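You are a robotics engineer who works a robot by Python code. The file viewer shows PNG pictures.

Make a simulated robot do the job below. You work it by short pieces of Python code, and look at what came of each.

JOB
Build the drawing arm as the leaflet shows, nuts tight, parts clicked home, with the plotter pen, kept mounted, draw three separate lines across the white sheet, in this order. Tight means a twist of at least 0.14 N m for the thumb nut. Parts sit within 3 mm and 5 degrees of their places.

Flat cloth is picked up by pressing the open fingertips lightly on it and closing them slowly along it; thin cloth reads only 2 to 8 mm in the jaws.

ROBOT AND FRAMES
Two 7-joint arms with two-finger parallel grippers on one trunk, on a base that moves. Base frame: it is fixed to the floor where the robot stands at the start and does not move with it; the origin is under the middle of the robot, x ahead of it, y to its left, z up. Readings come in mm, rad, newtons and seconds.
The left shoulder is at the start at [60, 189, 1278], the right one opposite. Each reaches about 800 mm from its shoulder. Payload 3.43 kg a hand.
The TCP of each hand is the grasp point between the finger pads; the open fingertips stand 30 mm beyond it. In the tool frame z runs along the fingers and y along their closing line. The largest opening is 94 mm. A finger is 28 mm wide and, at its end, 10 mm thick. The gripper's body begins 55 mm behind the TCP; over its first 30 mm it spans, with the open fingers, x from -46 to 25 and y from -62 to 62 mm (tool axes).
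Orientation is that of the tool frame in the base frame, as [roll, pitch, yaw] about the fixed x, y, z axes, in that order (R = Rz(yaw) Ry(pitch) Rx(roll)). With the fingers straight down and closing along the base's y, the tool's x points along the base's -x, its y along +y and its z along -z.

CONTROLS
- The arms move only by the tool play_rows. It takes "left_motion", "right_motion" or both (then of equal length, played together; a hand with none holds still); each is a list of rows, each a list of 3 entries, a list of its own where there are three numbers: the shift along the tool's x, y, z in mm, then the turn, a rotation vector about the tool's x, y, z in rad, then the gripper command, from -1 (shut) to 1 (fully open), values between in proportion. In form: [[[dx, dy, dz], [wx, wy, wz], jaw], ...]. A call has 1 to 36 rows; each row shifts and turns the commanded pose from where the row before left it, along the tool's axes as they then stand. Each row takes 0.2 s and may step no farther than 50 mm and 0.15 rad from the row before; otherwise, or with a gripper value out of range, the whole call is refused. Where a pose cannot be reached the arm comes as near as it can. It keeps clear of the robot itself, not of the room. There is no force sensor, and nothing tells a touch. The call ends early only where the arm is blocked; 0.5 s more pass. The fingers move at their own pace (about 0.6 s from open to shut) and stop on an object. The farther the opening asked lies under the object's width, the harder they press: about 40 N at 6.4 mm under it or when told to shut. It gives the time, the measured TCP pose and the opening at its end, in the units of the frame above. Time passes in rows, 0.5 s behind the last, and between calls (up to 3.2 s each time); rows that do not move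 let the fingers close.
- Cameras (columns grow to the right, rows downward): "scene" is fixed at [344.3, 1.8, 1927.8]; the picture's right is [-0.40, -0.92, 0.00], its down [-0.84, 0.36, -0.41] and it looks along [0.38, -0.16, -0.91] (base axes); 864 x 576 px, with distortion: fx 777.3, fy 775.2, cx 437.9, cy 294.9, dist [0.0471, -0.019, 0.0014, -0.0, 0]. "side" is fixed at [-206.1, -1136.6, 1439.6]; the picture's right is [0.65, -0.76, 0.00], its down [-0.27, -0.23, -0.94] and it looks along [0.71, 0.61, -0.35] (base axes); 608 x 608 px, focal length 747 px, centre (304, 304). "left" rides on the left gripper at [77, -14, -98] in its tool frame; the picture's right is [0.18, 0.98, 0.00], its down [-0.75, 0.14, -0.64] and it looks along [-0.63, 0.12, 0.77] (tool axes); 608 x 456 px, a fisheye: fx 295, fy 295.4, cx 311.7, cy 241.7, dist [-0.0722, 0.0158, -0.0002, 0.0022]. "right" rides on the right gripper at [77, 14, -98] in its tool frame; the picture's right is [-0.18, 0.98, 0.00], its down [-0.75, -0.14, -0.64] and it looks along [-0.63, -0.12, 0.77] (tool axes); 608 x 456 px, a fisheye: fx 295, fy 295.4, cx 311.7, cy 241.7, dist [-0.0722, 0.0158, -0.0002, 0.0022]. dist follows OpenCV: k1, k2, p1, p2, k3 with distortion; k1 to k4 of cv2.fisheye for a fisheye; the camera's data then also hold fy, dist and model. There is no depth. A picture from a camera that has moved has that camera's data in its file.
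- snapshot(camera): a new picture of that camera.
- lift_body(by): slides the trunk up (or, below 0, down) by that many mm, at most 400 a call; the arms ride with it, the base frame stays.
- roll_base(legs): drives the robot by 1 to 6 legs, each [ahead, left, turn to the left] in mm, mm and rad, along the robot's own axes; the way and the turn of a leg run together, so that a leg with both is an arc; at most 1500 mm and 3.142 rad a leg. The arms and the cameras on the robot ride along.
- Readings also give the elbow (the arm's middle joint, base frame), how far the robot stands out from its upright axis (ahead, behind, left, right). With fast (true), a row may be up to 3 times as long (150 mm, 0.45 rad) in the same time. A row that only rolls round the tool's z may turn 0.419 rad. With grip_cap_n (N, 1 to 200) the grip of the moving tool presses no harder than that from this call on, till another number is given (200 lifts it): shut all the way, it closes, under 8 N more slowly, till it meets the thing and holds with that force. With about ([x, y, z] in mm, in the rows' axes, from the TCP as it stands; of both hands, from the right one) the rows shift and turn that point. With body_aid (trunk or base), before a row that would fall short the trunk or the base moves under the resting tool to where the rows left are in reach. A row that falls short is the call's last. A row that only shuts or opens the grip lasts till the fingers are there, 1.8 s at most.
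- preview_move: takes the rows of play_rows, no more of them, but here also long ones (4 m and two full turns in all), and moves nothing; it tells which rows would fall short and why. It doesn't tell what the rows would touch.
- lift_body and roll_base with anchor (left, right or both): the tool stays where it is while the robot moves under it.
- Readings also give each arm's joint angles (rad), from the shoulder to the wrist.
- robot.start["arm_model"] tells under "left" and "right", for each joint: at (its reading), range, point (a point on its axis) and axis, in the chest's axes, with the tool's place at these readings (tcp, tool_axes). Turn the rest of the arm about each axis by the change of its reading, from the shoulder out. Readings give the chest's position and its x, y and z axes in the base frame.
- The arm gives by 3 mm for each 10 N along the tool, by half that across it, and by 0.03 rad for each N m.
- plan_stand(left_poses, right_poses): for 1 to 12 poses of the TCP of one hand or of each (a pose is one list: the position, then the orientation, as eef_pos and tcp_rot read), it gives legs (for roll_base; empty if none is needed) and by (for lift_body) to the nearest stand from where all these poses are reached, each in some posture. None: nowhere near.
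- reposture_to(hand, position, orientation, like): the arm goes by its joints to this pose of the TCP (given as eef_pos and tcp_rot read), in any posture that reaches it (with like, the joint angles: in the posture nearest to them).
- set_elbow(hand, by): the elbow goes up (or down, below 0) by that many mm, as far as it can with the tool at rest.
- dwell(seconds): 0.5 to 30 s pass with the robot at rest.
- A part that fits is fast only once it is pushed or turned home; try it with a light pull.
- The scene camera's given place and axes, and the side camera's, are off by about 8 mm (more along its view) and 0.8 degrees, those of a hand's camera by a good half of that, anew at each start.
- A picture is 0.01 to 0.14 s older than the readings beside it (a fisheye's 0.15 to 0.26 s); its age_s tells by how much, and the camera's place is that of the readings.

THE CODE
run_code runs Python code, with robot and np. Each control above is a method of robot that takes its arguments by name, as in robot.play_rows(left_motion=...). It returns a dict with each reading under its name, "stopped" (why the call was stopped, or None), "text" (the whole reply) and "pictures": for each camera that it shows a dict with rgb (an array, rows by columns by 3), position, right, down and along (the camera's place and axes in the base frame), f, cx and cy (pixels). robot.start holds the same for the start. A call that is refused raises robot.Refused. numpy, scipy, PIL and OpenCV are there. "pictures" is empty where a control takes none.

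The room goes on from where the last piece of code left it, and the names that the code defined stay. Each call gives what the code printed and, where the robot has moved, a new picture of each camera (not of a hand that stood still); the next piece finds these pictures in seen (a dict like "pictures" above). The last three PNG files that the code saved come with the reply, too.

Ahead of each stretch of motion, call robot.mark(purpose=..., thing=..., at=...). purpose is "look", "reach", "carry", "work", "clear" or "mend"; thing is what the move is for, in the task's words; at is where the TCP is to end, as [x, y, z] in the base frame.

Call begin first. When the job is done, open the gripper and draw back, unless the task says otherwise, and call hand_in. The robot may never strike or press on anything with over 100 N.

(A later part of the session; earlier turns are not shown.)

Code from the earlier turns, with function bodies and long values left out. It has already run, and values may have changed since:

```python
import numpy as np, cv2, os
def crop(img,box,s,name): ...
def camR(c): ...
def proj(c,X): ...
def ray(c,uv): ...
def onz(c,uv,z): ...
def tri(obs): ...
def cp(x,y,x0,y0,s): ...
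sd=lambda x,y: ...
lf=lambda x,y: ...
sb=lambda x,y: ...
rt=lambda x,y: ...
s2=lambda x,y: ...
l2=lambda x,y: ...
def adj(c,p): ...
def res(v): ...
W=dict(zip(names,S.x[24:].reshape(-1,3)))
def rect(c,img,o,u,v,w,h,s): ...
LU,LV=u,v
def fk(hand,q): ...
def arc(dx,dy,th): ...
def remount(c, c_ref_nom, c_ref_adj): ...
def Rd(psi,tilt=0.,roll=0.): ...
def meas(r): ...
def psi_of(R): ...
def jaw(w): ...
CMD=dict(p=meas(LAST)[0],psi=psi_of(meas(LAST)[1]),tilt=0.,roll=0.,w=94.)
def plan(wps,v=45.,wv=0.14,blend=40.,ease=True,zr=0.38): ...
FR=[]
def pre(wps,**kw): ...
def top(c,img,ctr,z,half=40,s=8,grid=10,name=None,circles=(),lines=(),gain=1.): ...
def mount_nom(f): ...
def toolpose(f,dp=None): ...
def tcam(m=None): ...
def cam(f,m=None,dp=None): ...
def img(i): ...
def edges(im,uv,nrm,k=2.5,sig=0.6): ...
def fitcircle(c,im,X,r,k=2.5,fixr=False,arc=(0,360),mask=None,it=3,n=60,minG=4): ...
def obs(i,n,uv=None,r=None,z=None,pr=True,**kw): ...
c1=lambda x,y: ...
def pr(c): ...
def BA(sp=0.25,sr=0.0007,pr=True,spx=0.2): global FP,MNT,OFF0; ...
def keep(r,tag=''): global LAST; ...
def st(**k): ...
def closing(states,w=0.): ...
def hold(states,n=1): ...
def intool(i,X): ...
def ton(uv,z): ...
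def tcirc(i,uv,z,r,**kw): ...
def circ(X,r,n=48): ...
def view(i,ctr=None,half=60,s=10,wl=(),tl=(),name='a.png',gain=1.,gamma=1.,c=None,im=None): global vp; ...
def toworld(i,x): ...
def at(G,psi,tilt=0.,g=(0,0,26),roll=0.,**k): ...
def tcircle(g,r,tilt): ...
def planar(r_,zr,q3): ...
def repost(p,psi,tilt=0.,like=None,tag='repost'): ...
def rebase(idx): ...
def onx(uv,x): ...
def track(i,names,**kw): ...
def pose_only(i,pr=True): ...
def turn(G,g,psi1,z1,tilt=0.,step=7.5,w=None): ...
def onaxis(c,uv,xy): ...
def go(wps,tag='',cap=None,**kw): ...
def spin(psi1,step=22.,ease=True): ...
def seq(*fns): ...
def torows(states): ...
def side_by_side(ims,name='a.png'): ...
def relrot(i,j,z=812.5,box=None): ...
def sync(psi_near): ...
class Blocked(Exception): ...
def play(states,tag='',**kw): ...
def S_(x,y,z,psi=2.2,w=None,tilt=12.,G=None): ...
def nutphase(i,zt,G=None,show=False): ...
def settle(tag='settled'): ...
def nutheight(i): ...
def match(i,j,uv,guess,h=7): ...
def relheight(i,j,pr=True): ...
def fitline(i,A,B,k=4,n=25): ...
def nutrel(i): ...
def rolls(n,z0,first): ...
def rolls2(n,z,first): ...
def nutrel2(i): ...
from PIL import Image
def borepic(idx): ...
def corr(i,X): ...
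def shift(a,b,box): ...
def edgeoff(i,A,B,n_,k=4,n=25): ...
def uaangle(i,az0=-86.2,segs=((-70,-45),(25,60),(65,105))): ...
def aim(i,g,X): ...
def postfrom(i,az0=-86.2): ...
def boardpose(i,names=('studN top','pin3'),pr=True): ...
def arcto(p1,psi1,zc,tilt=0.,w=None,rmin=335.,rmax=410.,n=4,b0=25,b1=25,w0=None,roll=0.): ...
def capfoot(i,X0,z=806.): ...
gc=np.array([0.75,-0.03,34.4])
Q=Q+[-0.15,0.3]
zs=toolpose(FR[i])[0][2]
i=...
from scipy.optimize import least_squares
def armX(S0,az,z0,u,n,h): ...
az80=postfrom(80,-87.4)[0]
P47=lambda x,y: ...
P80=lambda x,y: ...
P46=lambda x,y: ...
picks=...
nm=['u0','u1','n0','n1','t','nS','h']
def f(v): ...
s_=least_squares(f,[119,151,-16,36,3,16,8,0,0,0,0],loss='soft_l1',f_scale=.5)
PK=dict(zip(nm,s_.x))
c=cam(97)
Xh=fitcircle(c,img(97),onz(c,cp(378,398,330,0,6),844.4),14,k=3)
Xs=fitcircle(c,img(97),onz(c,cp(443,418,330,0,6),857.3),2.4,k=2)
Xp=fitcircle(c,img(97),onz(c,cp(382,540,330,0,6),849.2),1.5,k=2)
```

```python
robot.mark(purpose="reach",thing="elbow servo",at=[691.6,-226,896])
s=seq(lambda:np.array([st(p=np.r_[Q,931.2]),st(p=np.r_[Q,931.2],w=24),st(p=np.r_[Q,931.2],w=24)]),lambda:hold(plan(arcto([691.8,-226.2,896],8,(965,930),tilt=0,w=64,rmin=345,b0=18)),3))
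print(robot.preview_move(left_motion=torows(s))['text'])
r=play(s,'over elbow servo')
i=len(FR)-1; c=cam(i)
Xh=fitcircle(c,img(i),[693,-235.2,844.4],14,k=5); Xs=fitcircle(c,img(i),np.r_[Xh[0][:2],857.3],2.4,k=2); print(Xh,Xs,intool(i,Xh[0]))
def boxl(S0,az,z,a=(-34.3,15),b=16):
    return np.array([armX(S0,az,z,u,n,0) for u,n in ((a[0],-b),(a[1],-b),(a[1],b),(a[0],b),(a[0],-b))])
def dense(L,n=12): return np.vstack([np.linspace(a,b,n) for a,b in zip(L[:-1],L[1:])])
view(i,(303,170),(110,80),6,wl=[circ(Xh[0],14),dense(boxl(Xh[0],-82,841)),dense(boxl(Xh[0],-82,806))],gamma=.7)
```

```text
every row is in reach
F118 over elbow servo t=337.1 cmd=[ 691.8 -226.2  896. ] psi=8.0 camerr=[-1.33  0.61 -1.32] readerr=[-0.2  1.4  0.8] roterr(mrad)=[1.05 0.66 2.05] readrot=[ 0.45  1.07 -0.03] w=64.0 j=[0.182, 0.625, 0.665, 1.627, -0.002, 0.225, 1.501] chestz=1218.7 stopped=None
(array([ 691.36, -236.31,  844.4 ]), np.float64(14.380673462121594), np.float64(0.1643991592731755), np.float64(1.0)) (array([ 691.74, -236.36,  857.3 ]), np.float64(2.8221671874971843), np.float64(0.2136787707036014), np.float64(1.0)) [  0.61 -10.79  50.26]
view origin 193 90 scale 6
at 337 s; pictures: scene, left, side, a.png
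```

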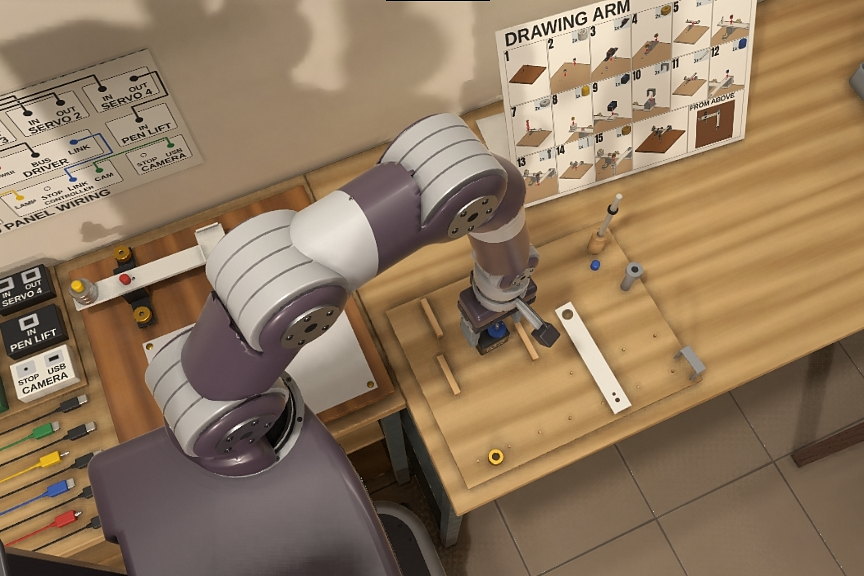

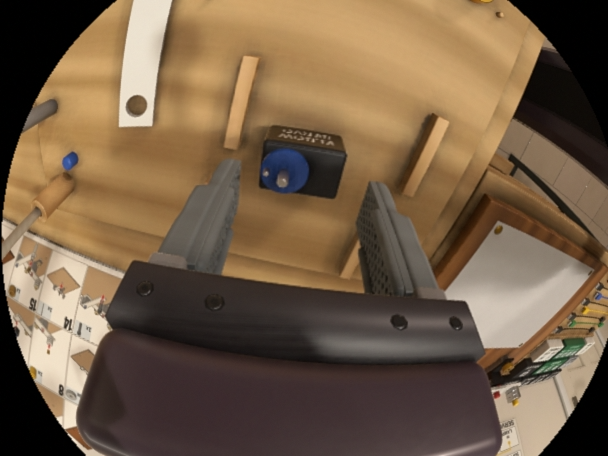

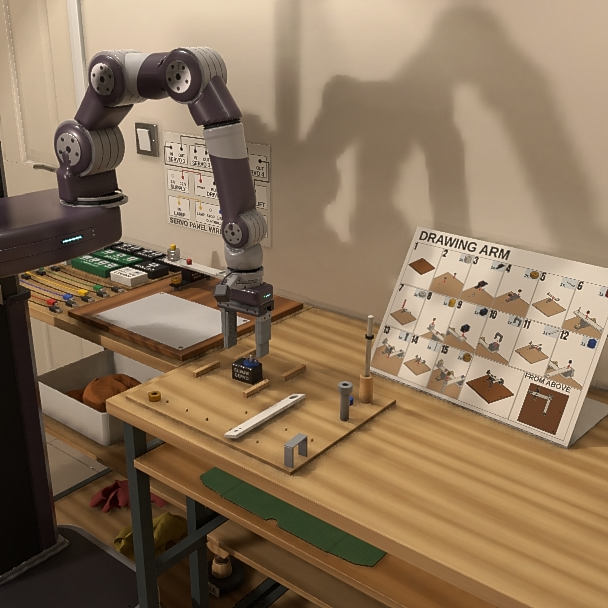

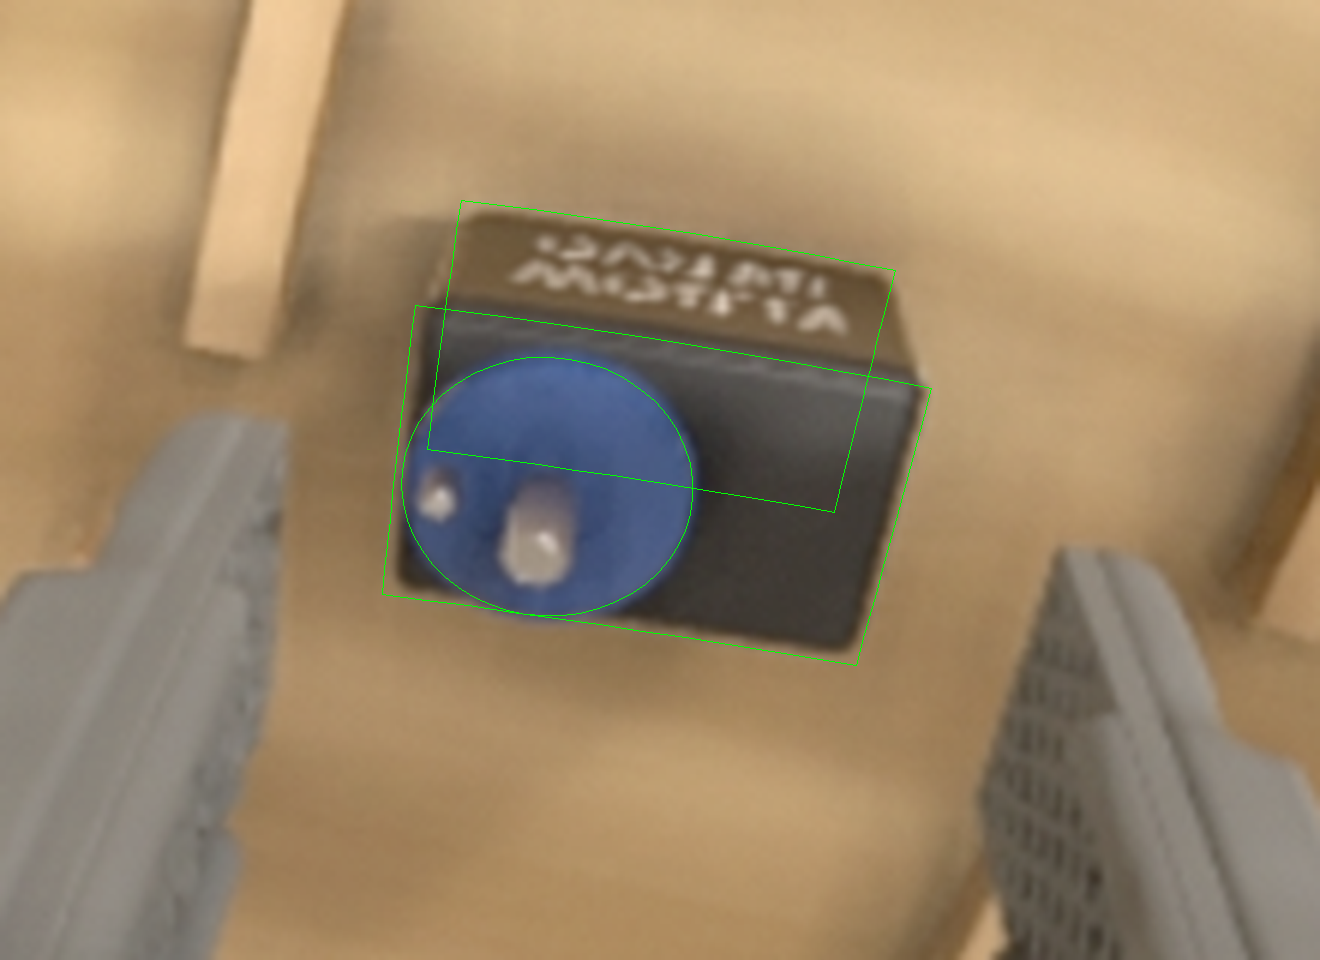

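```python
Q=CMD['p'][:2]+[-0.5,-0.8]
robot.mark(purpose="reach",thing="elbow servo",at=[Q[0],Q[1],857])
r=play(hold(closing(hold(plan([dict(p=np.r_[Q,857],w=60)],v=15)))),'grip elbow servo',grip_cap_n=40)
i=len(FR)-1; c=cam(i)
Xh=fitcircle(c,img(i),Xh[0],14,k=5,arc=(-20,220)); Xs=fitcircle(c,img(i),np.r_[Xh[0][:2],857.3],2.4,k=3); print(Xh,Xs,intool(i,Xh[0]),intool(i,Xs[0]))
view(i,(303,190),(110,80),6,wl=[circ(Xh[0],14),circ(Xs[0],2.4),dense(boxl(Xh[0],-82,841,a=(-34,14))),dense(boxl(Xh[0],-82,806,a=(-34,14)))],gamma=.7)
```

```text
F119 grip elbow servo t=339.6 cmd=[ 691.3 -227.   857. ] psi=8.0 camerr=[-1.12  0.54  0.84] readerr=[1.  0.6 2. ] roterr(mrad)=[-0.73  3.25  3.56] readrot=[1.02 4.18 1.96] w=48.8 j=[0.18, 0.742, 0.684, 1.545, 0.021, 0.169, 1.482] chestz=1218.6 stopped=None
(array([ 691.75, -236.9 ,  844.4 ]), np.float64(14.938792368372756), np.float64(0.3022848041313216), np.float64(1.0)) (array([ 692.66, -235.96,  857.3 ]), np.float64(2.5694878270407946), np.float64(0.2001285583693665), np.float64(1.0)) [ -0.11 -10.56  13.44] [-1.1  -9.76  0.54]
view origin 193 110 scale 6
at 340 s; pictures: scene, left, side, a.png
```

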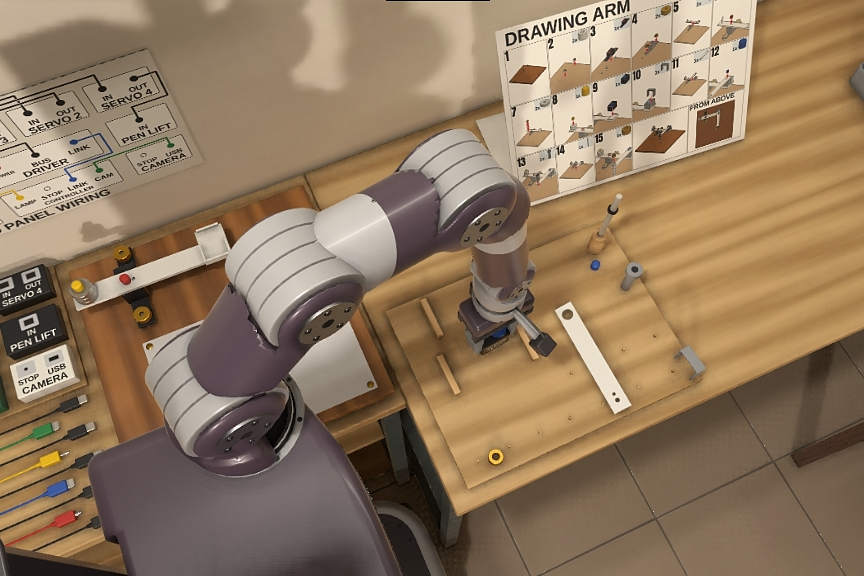

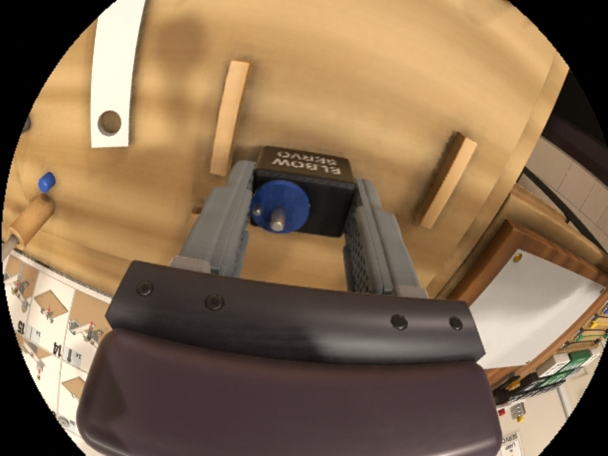

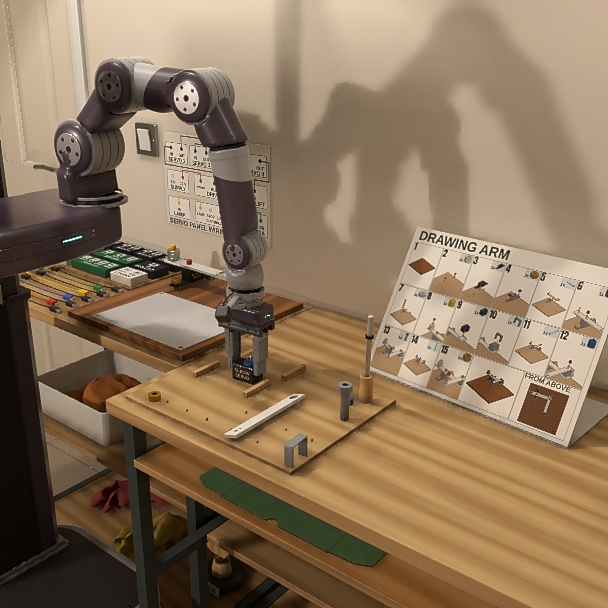

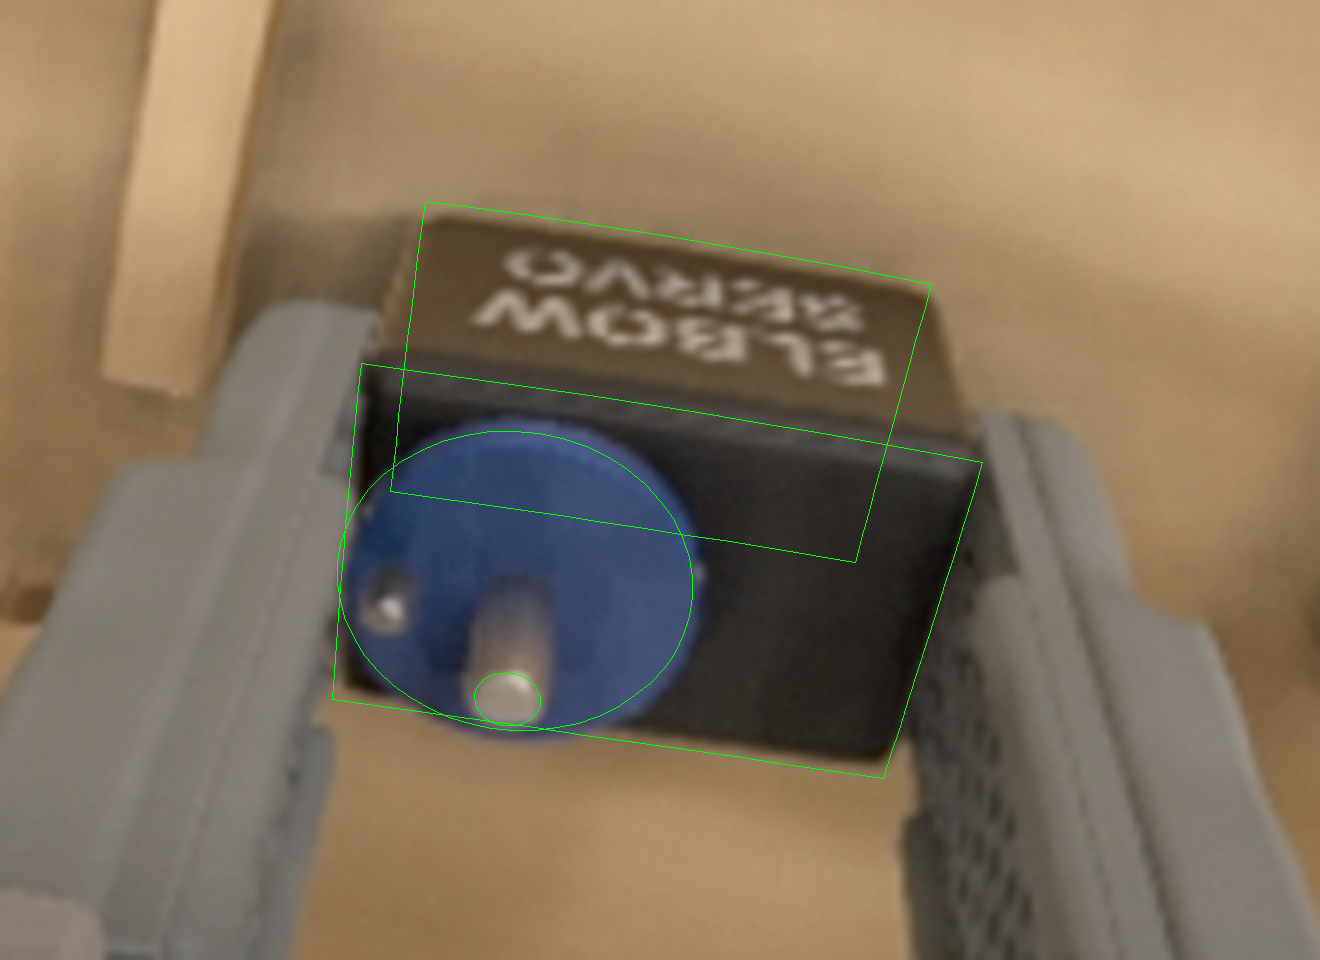

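```python
AZ=postfrom(117,-89)[0]
gs=np.array([-1.2,0,52.2])
Pc=armX(W['sshaft'],AZ,869.3,136.1,9.7,0); print(Pc)
T1=at(Pc+[1.5,-0.5,26],AZ,0,g=gs)
robot.mark(purpose="carry",thing="elbow servo",at=list(T1['p']))
s=hold(plan(arcto(T1['p'],AZ,(925,965),tilt=0,b1=12,b0=25,rmin=350),v=38),3)
r=play(s,'servo over pocket')
i=len(FR)-1
def pocketl(az,h,S0=None,z0=869.3):
    S0=W['sshaft'] if S0 is None else S0; k=PK
    return [dense(np.array([armX(S0,az,z0,u,n,h) for u,n in L])) for L in ([(k['u0'],k['nS']),(k['u0'],k['n0']),(k['u1'],k['n0']),(k['u1'],k['nS'])],[(k['u0'],k['n1']),(k['u1'],k['n1'])],[(k['u0']-k['t'],k['nS']),(k['u0']-k['t'],k['n0']-k['t']),(k['u1']+k['t'],k['n0']-k['t'])])]
view(i,(303,130),(130,100),5,wl=pocketl(AZ,PK['h']),gamma=.8)
```

```text
ua az -88.90 off 0.22 [0.   0.35 0.08 0.52 0.17 0.56]
[974.61 110.73 869.3 ]
F120 servo over pocket t=344.3 cmd=[976.08 111.43 947.5 ] psi=-88.9 camerr=[-2.18  0.56 -0.28] readerr=[-0.28  0.97  0.6 ] roterr(mrad)=[-2.04  2.11  0.56] readrot=[-5.01  0.5  -0.96] w=48.8 j=[1.529, 0.525, 0.574, 1.721, 0.01, 0.323, -1.55] chestz=1220.3 stopped=None
view origin 173 30 scale 5
at 344 s; pictures: scene, left, side, a.png
```

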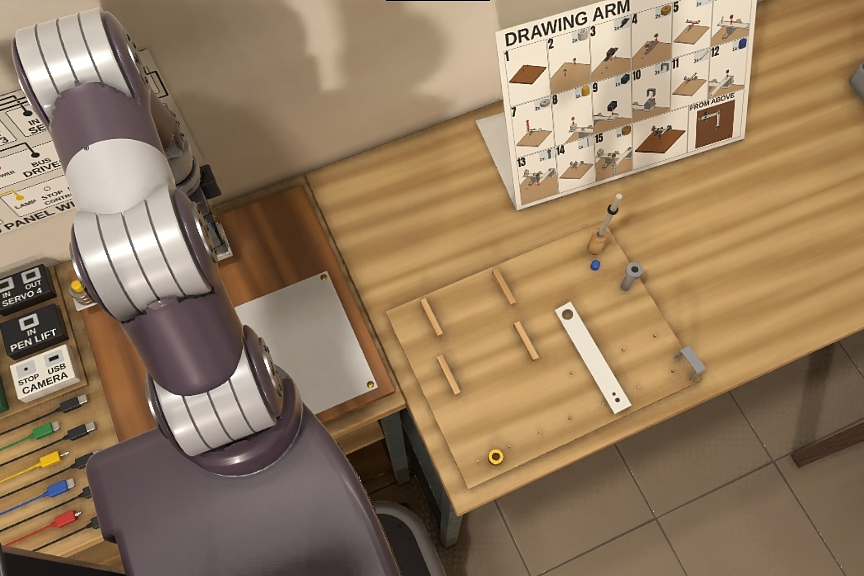

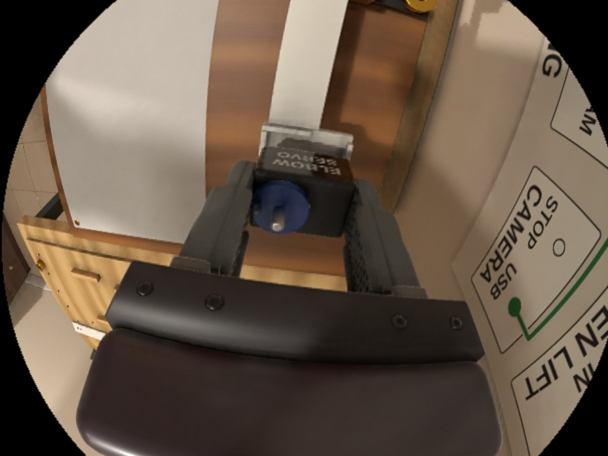

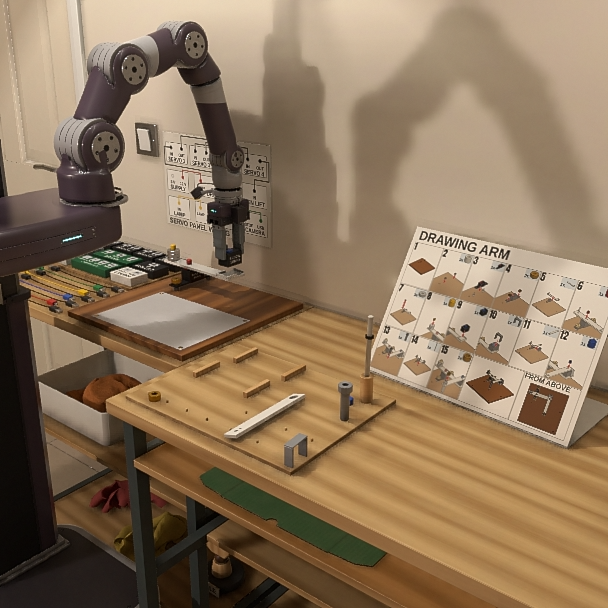

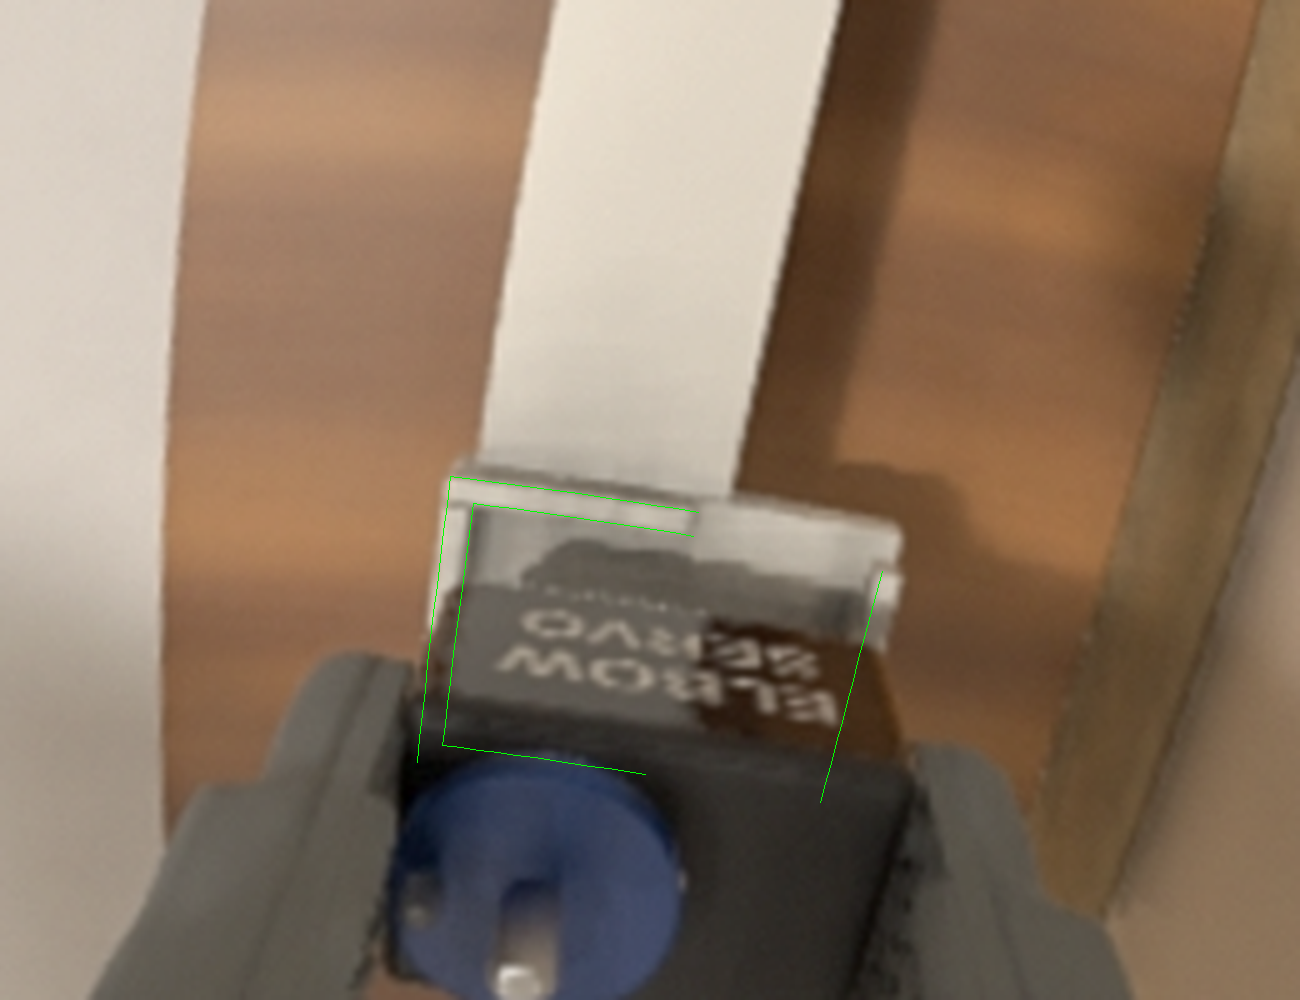

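```python
def pocketoff(i,az):
    S0=W['sshaft']; a=np.radians(az); U=np.array([np.cos(a),np.sin(a),0]); N=np.array([-U[1],U[0],0]); A=lambda u,n,h:armX(S0,az,869.3,u,n,h); k=PK
    b=[[edgeoff(i,A(u,sg*16,0),A(u+20,sg*16,0),N,k=3) for sg in (-1,1)] for u in (35,65,92)]
    w=[edgeoff(i,A(k['u0'],-10,k['h']),A(k['u0'],9,k['h']),U,k=2),edgeoff(i,A(k['u0']-k['t'],-10,k['h']),A(k['u0']-k['t'],9,k['h']),U,k=2)]
    return np.array(b),w
print(pocketoff(120,AZ)); print(toworld(120,gs),Pc)
print(fitcircle(tcam(),img(120),[-1.1,-9.76,.54],2.4,k=3))
```

```text
(array([[-1.16, -1.01],
       [-1.11, -0.95],
       [-1.09, -0.93]]), [np.float64(-0.1699274396052541), np.float64(-0.16823499491032562)])
[973.82 110.69 895.03] [974.61 110.73 869.3 ]
(array([ -1.48, -10.1 ,   0.54]), np.float64(2.127176078236166), np.float64(0.13996161656075043), np.float64(1.0))
at 344 s; pictures: none, as the robot has not moved
```

```python
Q=CMD['p'][:2]+[-0.2,0.1]
robot.mark(purpose="carry",thing="elbow servo",at=[Q[0],Q[1],921])
r=play(hold(np.array([st(p=np.r_[Q,z]) for z in (943,936,931,928,925.5,923.3)]),2),'servo in walls')
i=len(FR)-1
print(pocketoff(i,AZ)[0]); print(toworld(i,gs),Pc)
view(i,(303,160),(80,60),8,wl=pocketl(AZ,PK['h']),gamma=.8)
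```

```text
F121 servo in walls t=345.9 cmd=[975.88 111.53 923.3 ] psi=-88.9 camerr=[-0.44  1.77  0.89] readerr=[-0.08  0.57  0.9 ] roterr(mrad)=[-1.86  3.38  0.08] readrot=[-5.01  0.5  -0.96] w=48.8 j=[1.532, 0.588, 0.592, 1.681, 0.01, 0.281, -1.553] chestz=1220.2 stopped=None
[[1.01 1.07]
 [0.86 0.9 ]
 [0.75 0.82]]
[975.29 112.01 871.99] [974.61 110.73 869.3 ]
view origin 223 100 scale 8
at 346 s; pictures: scene, left, side, a.png
```

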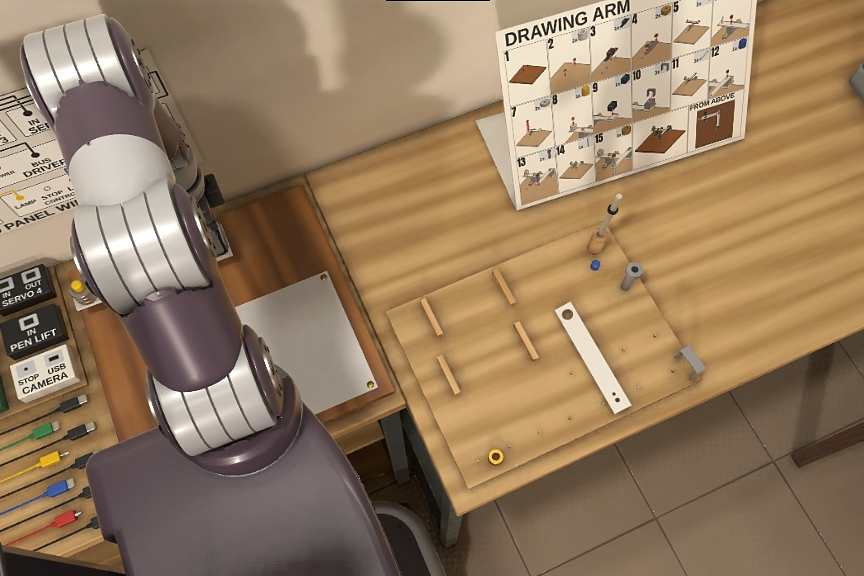

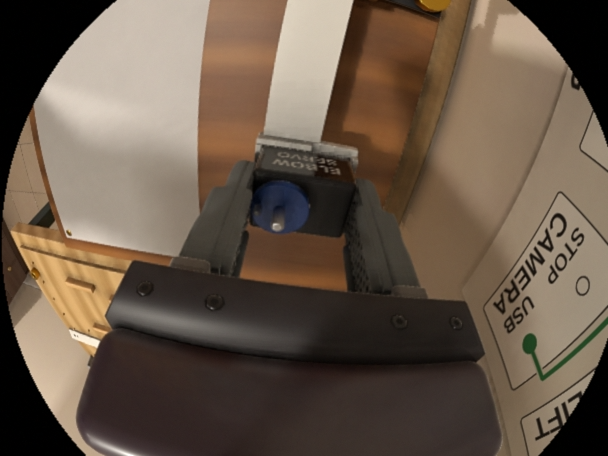

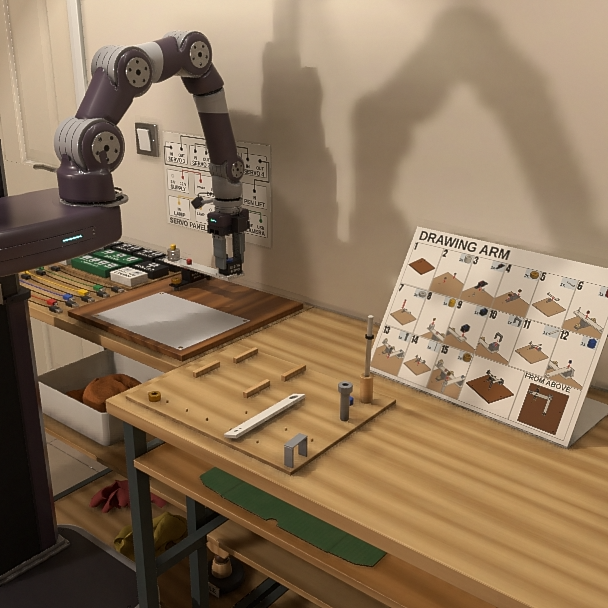

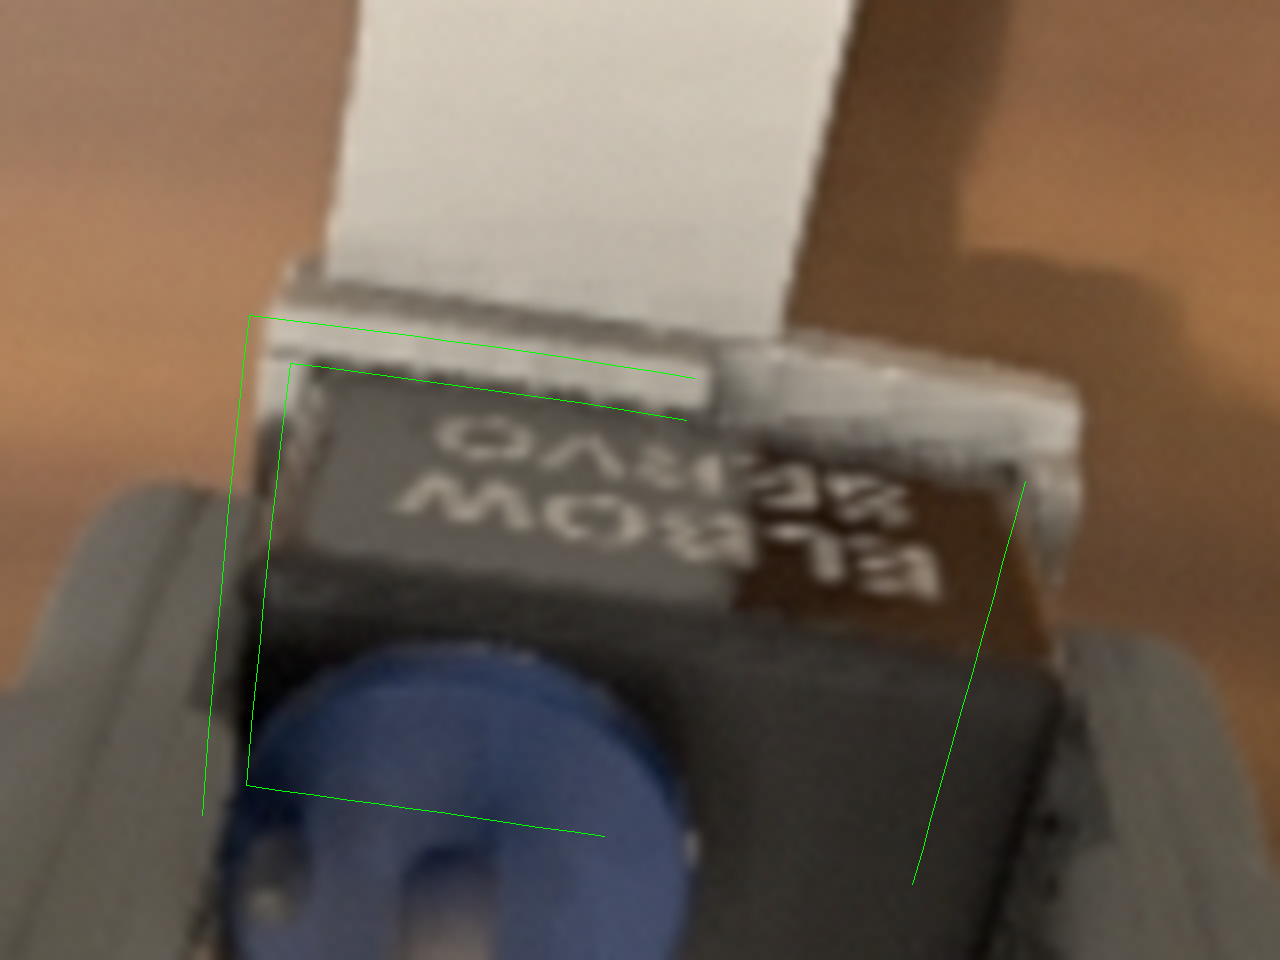

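```python
robot.mark(purpose="work",thing="elbow servo",at=[Q[0],Q[1],921])
r=play(hold(np.array([st(p=np.r_[Q,z]) for z in (921.3,919,916.8)]),3),'servo pressed')
i=len(FR)-1
def zest(i): return (toolpose(FR[i],np.zeros(6))[0][2]+FR[i]['p'][2])/2
print(pocketoff(i,AZ), zest(i))
r=play(hold(np.array([st(p=np.r_[Q,z]) for z in (920,923)]),3),'servo pull')
i=len(FR)-1; print(pocketoff(i,AZ), zest(i))
side_by_side([view(j,(303,150),(60,40),5,gamma=.8,name=None) for j in (i-2,i-1,i)])
```

```text
F122 servo pressed t=347.2 cmd=[975.88 111.53 916.8 ] psi=-88.9 camerr=[-2.3   1.59  5.2 ] readerr=[-1.28  1.47  4.9 ] roterr(mrad)=[ 2.11 -4.03  1.61] readrot=[ 0.07 -3.59  0.04] w=48.8 j=[1.529, 0.597, 0.595, 1.676, -0.003, 0.271, -1.536] chestz=1222.2 stopped=None
(array([[-1.7 , -1.49],
       [-1.56, -1.37],
       [-1.43, -1.23]]), [np.float64(-0.6021644533910294), np.float64(-0.8922783307473046)]) 921.8512369877734
F123 servo pull t=348.3 cmd=[975.88 111.53 923.  ] psi=-88.9 camerr=[-0.98  2.69 -1.  ] readerr=[0.52 1.47 0.1 ] roterr(mrad)=[-2.13 -2.4   2.62] readrot=[-3.95 -2.67  2.04] w=48.8 j=[1.531, 0.588, 0.597, 1.682, 0.009, 0.269, -1.548] chestz=1220.7 stopped=None
(array([[-0.44, -0.37],
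       [-0.32, -0.25],
       [-0.2 , -0.07]]), [np.float64(0.3026509609538171), np.float64(1.7206670476583616)]) 922.5505889946867
view origin 243 110 scale 5
view origin 243 110 scale 5
view origin 243 110 scale 5
at 348 s; pictures: scene, side, a.png
```

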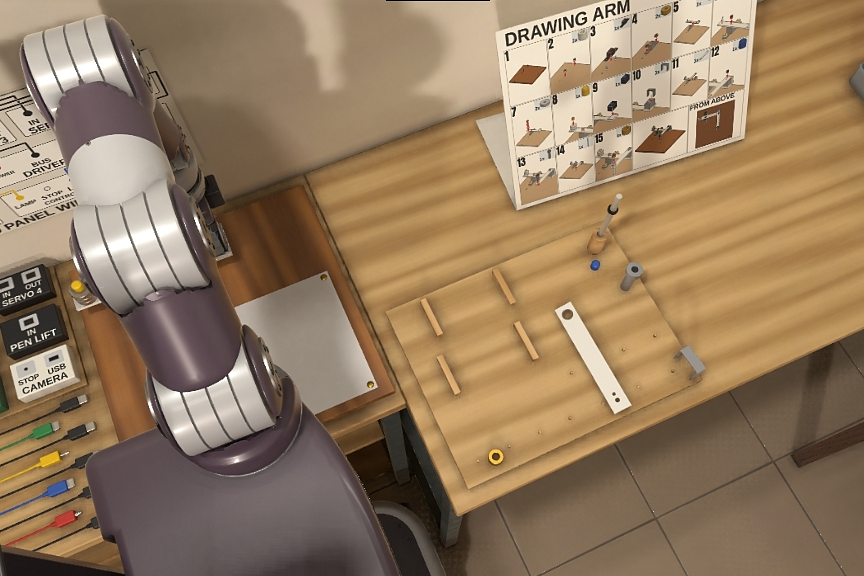

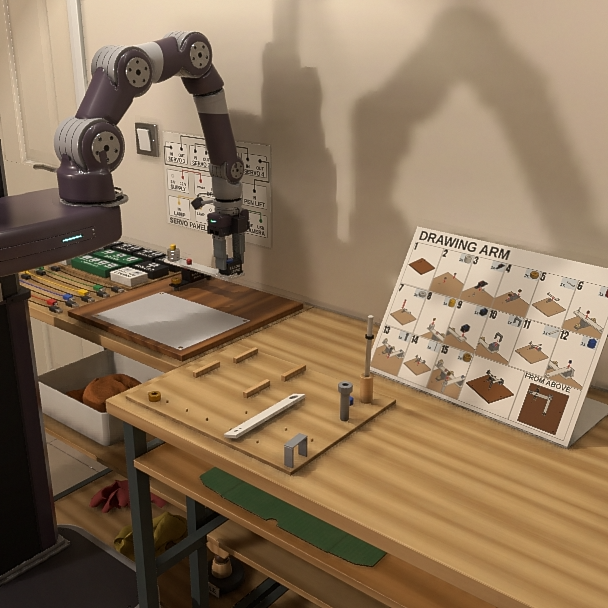

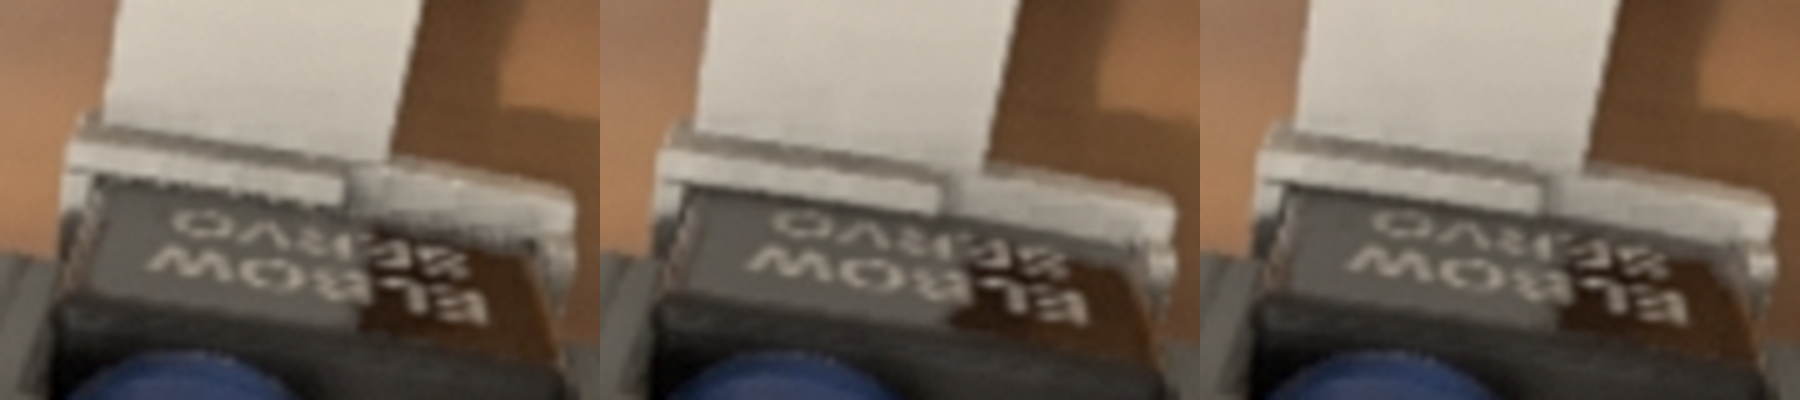

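```python
side_by_side([view(102,(130,168),(50,45),6,name=None),view(103,(110,190),(55,50),6,name=None),view(108,(103,247),(35,35),8,name=None)],'a.png')
I=rect(cam(108),img(108),W['leaf tl'],LU,LV,420,300,3); Image.fromarray(I).save('b.png')
I=rect(cam(97),img(97),W['leaf tl'],LU,LV,420,300,3); Image.fromarray(I).save('c.png')
```

```text
view origin 80 123 scale 6
view origin 55 140 scale 6
view origin 68 212 scale 8
at 348 s; pictures: a.png, b.png, c.png
```

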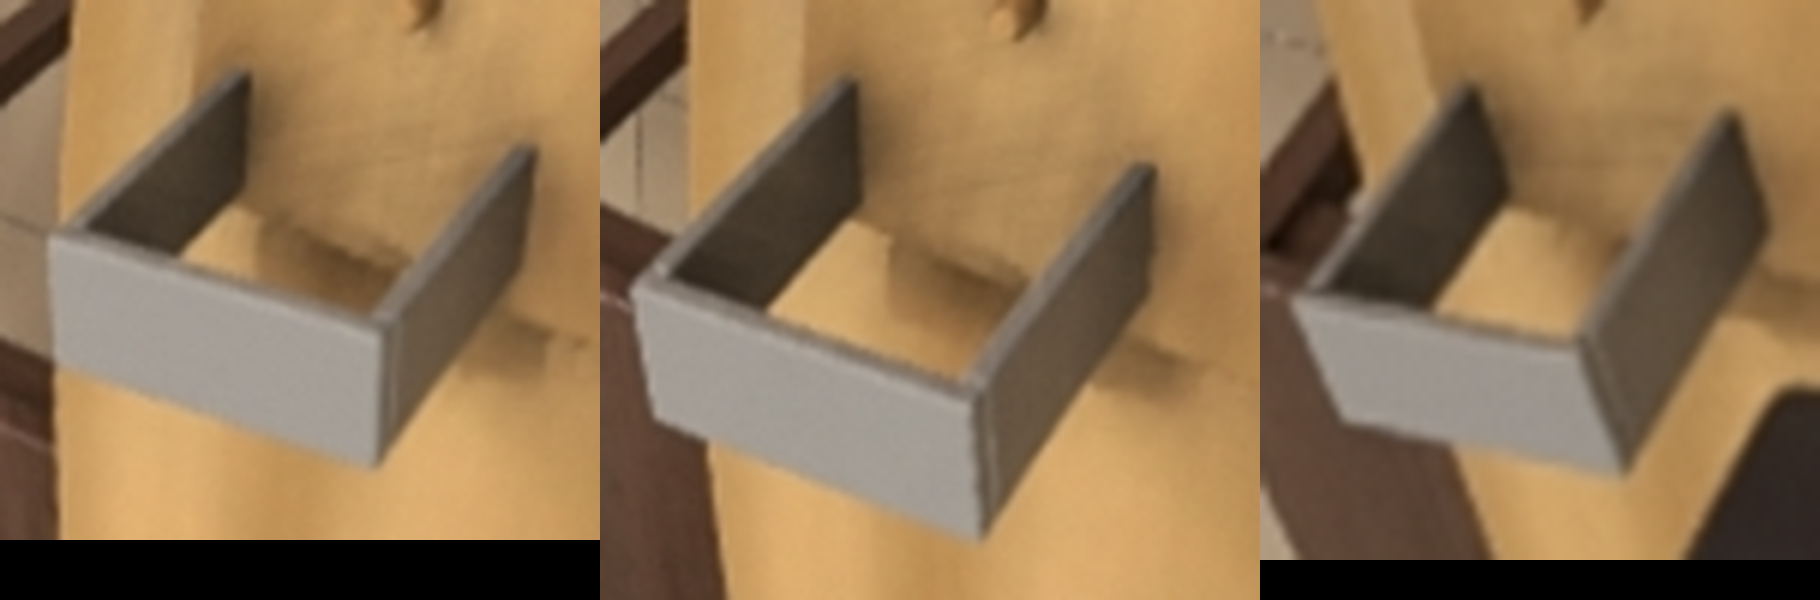

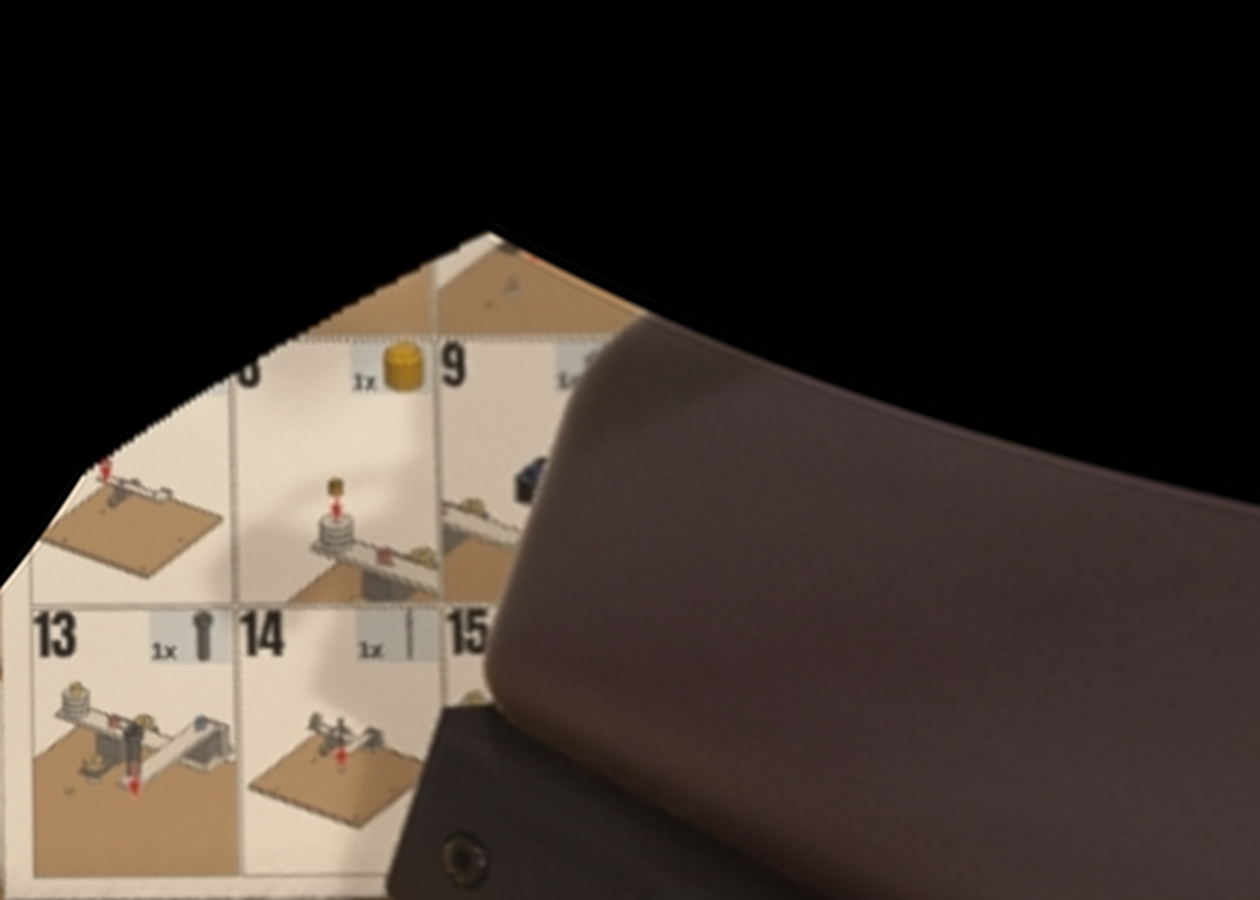

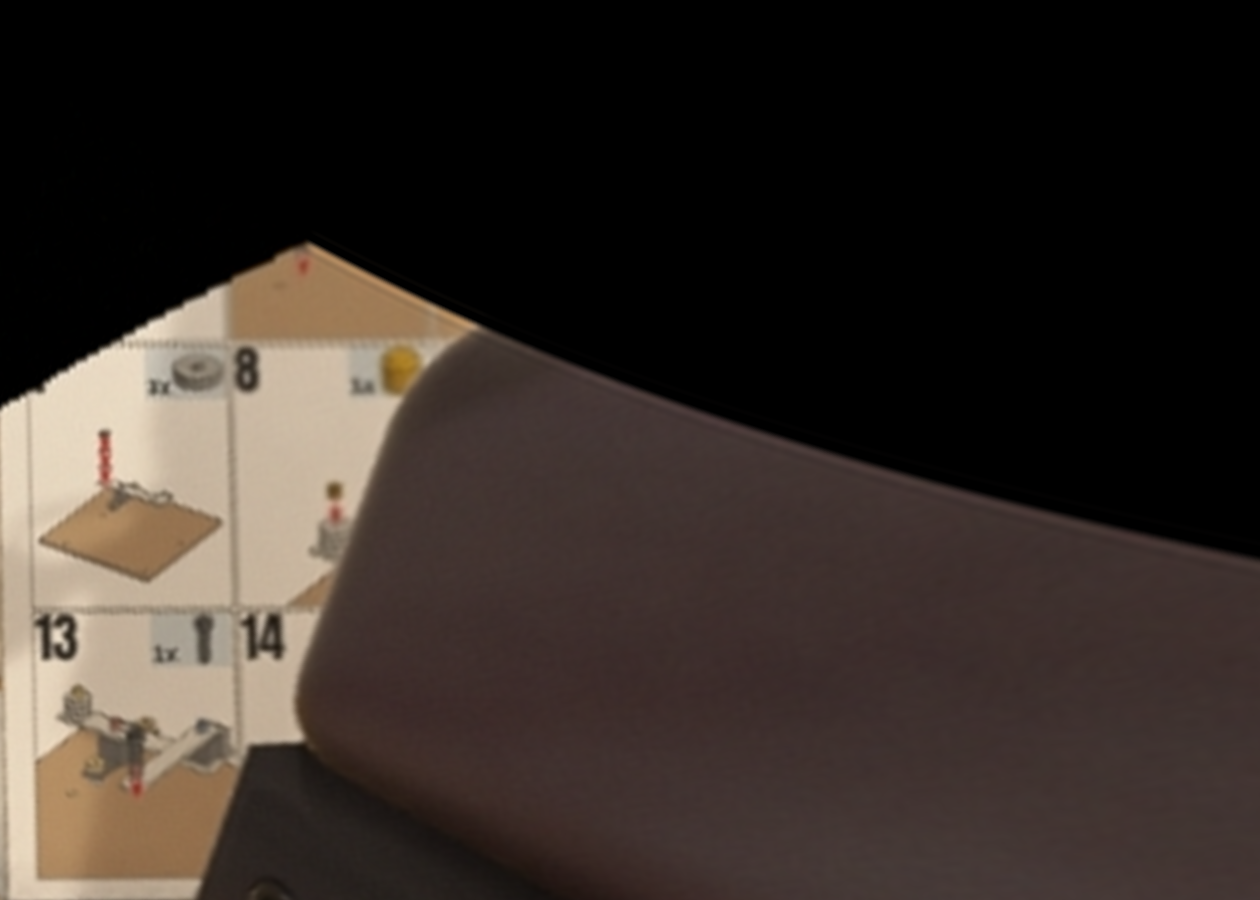

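```python
a=lambda x,y:cp(x,y,80,123,6); b=lambda x,y:cp(x-600,y,55,140,6); d_=lambda x,y:cp(x-1260,y,68,212,8)
pk=[(102,a(50,235),-1,1,1,0),(102,a(390,329),1,1,1,0),(102,a(378,468),1,-1,1,0),(102,a(52,365),-1,-1,1,0),(102,a(232,70),-1,1,0,0),(102,a(250,73),-1,1,0,1),(102,a(245,185),-1,-1,0,1),(102,a(537,148),1,1,0,0),(102,a(521,270),1,-1,0,0),
(103,b(632,288),-1,1,1,0),(103,b(987,395),1,1,1,0),(103,b(984,543),1,-1,1,0),(103,b(656,418),-1,-1,1,0),(103,b(858,78),-1,1,0,1),(103,b(861,197),-1,-1,0,1),(103,b(1157,165),1,1,0,0),(103,b(1148,292),1,-1,0,0),
(108,d_(1291,299),-1,1,1,0),(108,d_(1585,345),1,1,1,0),(108,d_(1626,476),1,-1,1,0),(108,d_(1347,421),-1,-1,1,0),(108,d_(1479,88),-1,1,0,1),(108,d_(1510,192),-1,-1,0,1),(108,d_(1738,112),1,1,0,0),(108,d_(1771,228),1,-1,0,0)]
def f(v):
    cx,cy,yaw,S_o,Wd,H,t=v[:7]; out=[]
    for j,uv,sx,sy,tp,inner in pk:
        k={102:7,103:9,108:11}[j]
        X=armX([cx+v[k],cy+v[k+1]],yaw,806,sx*(S_o/2-t*inner),sy*Wd/2,tp*H); out+=list(proj(cam(j),X)[0]-uv)
    return np.r_[out,v[7:]*.3]
s_=least_squares(f,[538,-474,5,40,15,42,3,0,0,0,0,0,0],loss='soft_l1',f_scale=.5); CL=s_.x[:7]; print(s_.x,np.round(s_.fun,1))
for tl in (6,8,10,12):
    T1=at([CL[0],CL[1],806+CL[5]],CL[2]-90,tl,g=(0,0,19)); print(tl,T1['p'])
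    pre(arcto(T1['p']+[0,0,28],CL[2]-90,(985,945),tilt=tl,w=54)+[dict(p=T1['p'])])
```

```text
[ 540.44 -483.29    7.69   41.4    15.59   36.39    2.74    1.45    1.74   -0.05   -1.07   -1.33   -0.31] [-0.3  0.1 -1.   1.   0.2  0.   0.9 -0.  -0.1 -0.5 -0.1 -0.2 -0.2  0.8  0.3 -0.2  0.1 -0.3  0.1 -1.  -2.1  1.1  0.2 -0.8  0.2 -0.6 -0.1  0.2  0.   1.2  0.1
 -0.1  0.2  0.2  0.4  0.4 -0.7  1.1  0.3 -0.2 -0.1 -0.7 -0.4 -0.8  0.4  0.2  0.  -0.2  0.1  0.1  0.4  0.5 -0.  -0.3 -0.4 -0.1]
6 [ 540.18 -481.32  861.28]
21 rows
left hand would fall short: row 19 (row 19: joint 6 at its end (1 is at the shoulder); short by 29.0 mm and 0.0 rad; no clear posture reaches the last pose from here; it does with the base 100.0 mm ahead and 0.0 to the left; it does with the tool turned by [-0.524, -0.07, 0.0] rad about the base axes; with body_aid the robot looks for a place from which the rows are in reach)
8 [ 540.09 -480.67  861.2 ]
21 rows
every row is in reach
10 [ 540.   -480.02  861.1 ]
21 rows
every row is in reach
12 [ 539.91 -479.37  860.97]
21 rows
every row is in reach
at 348 s; pictures: scene, side
```

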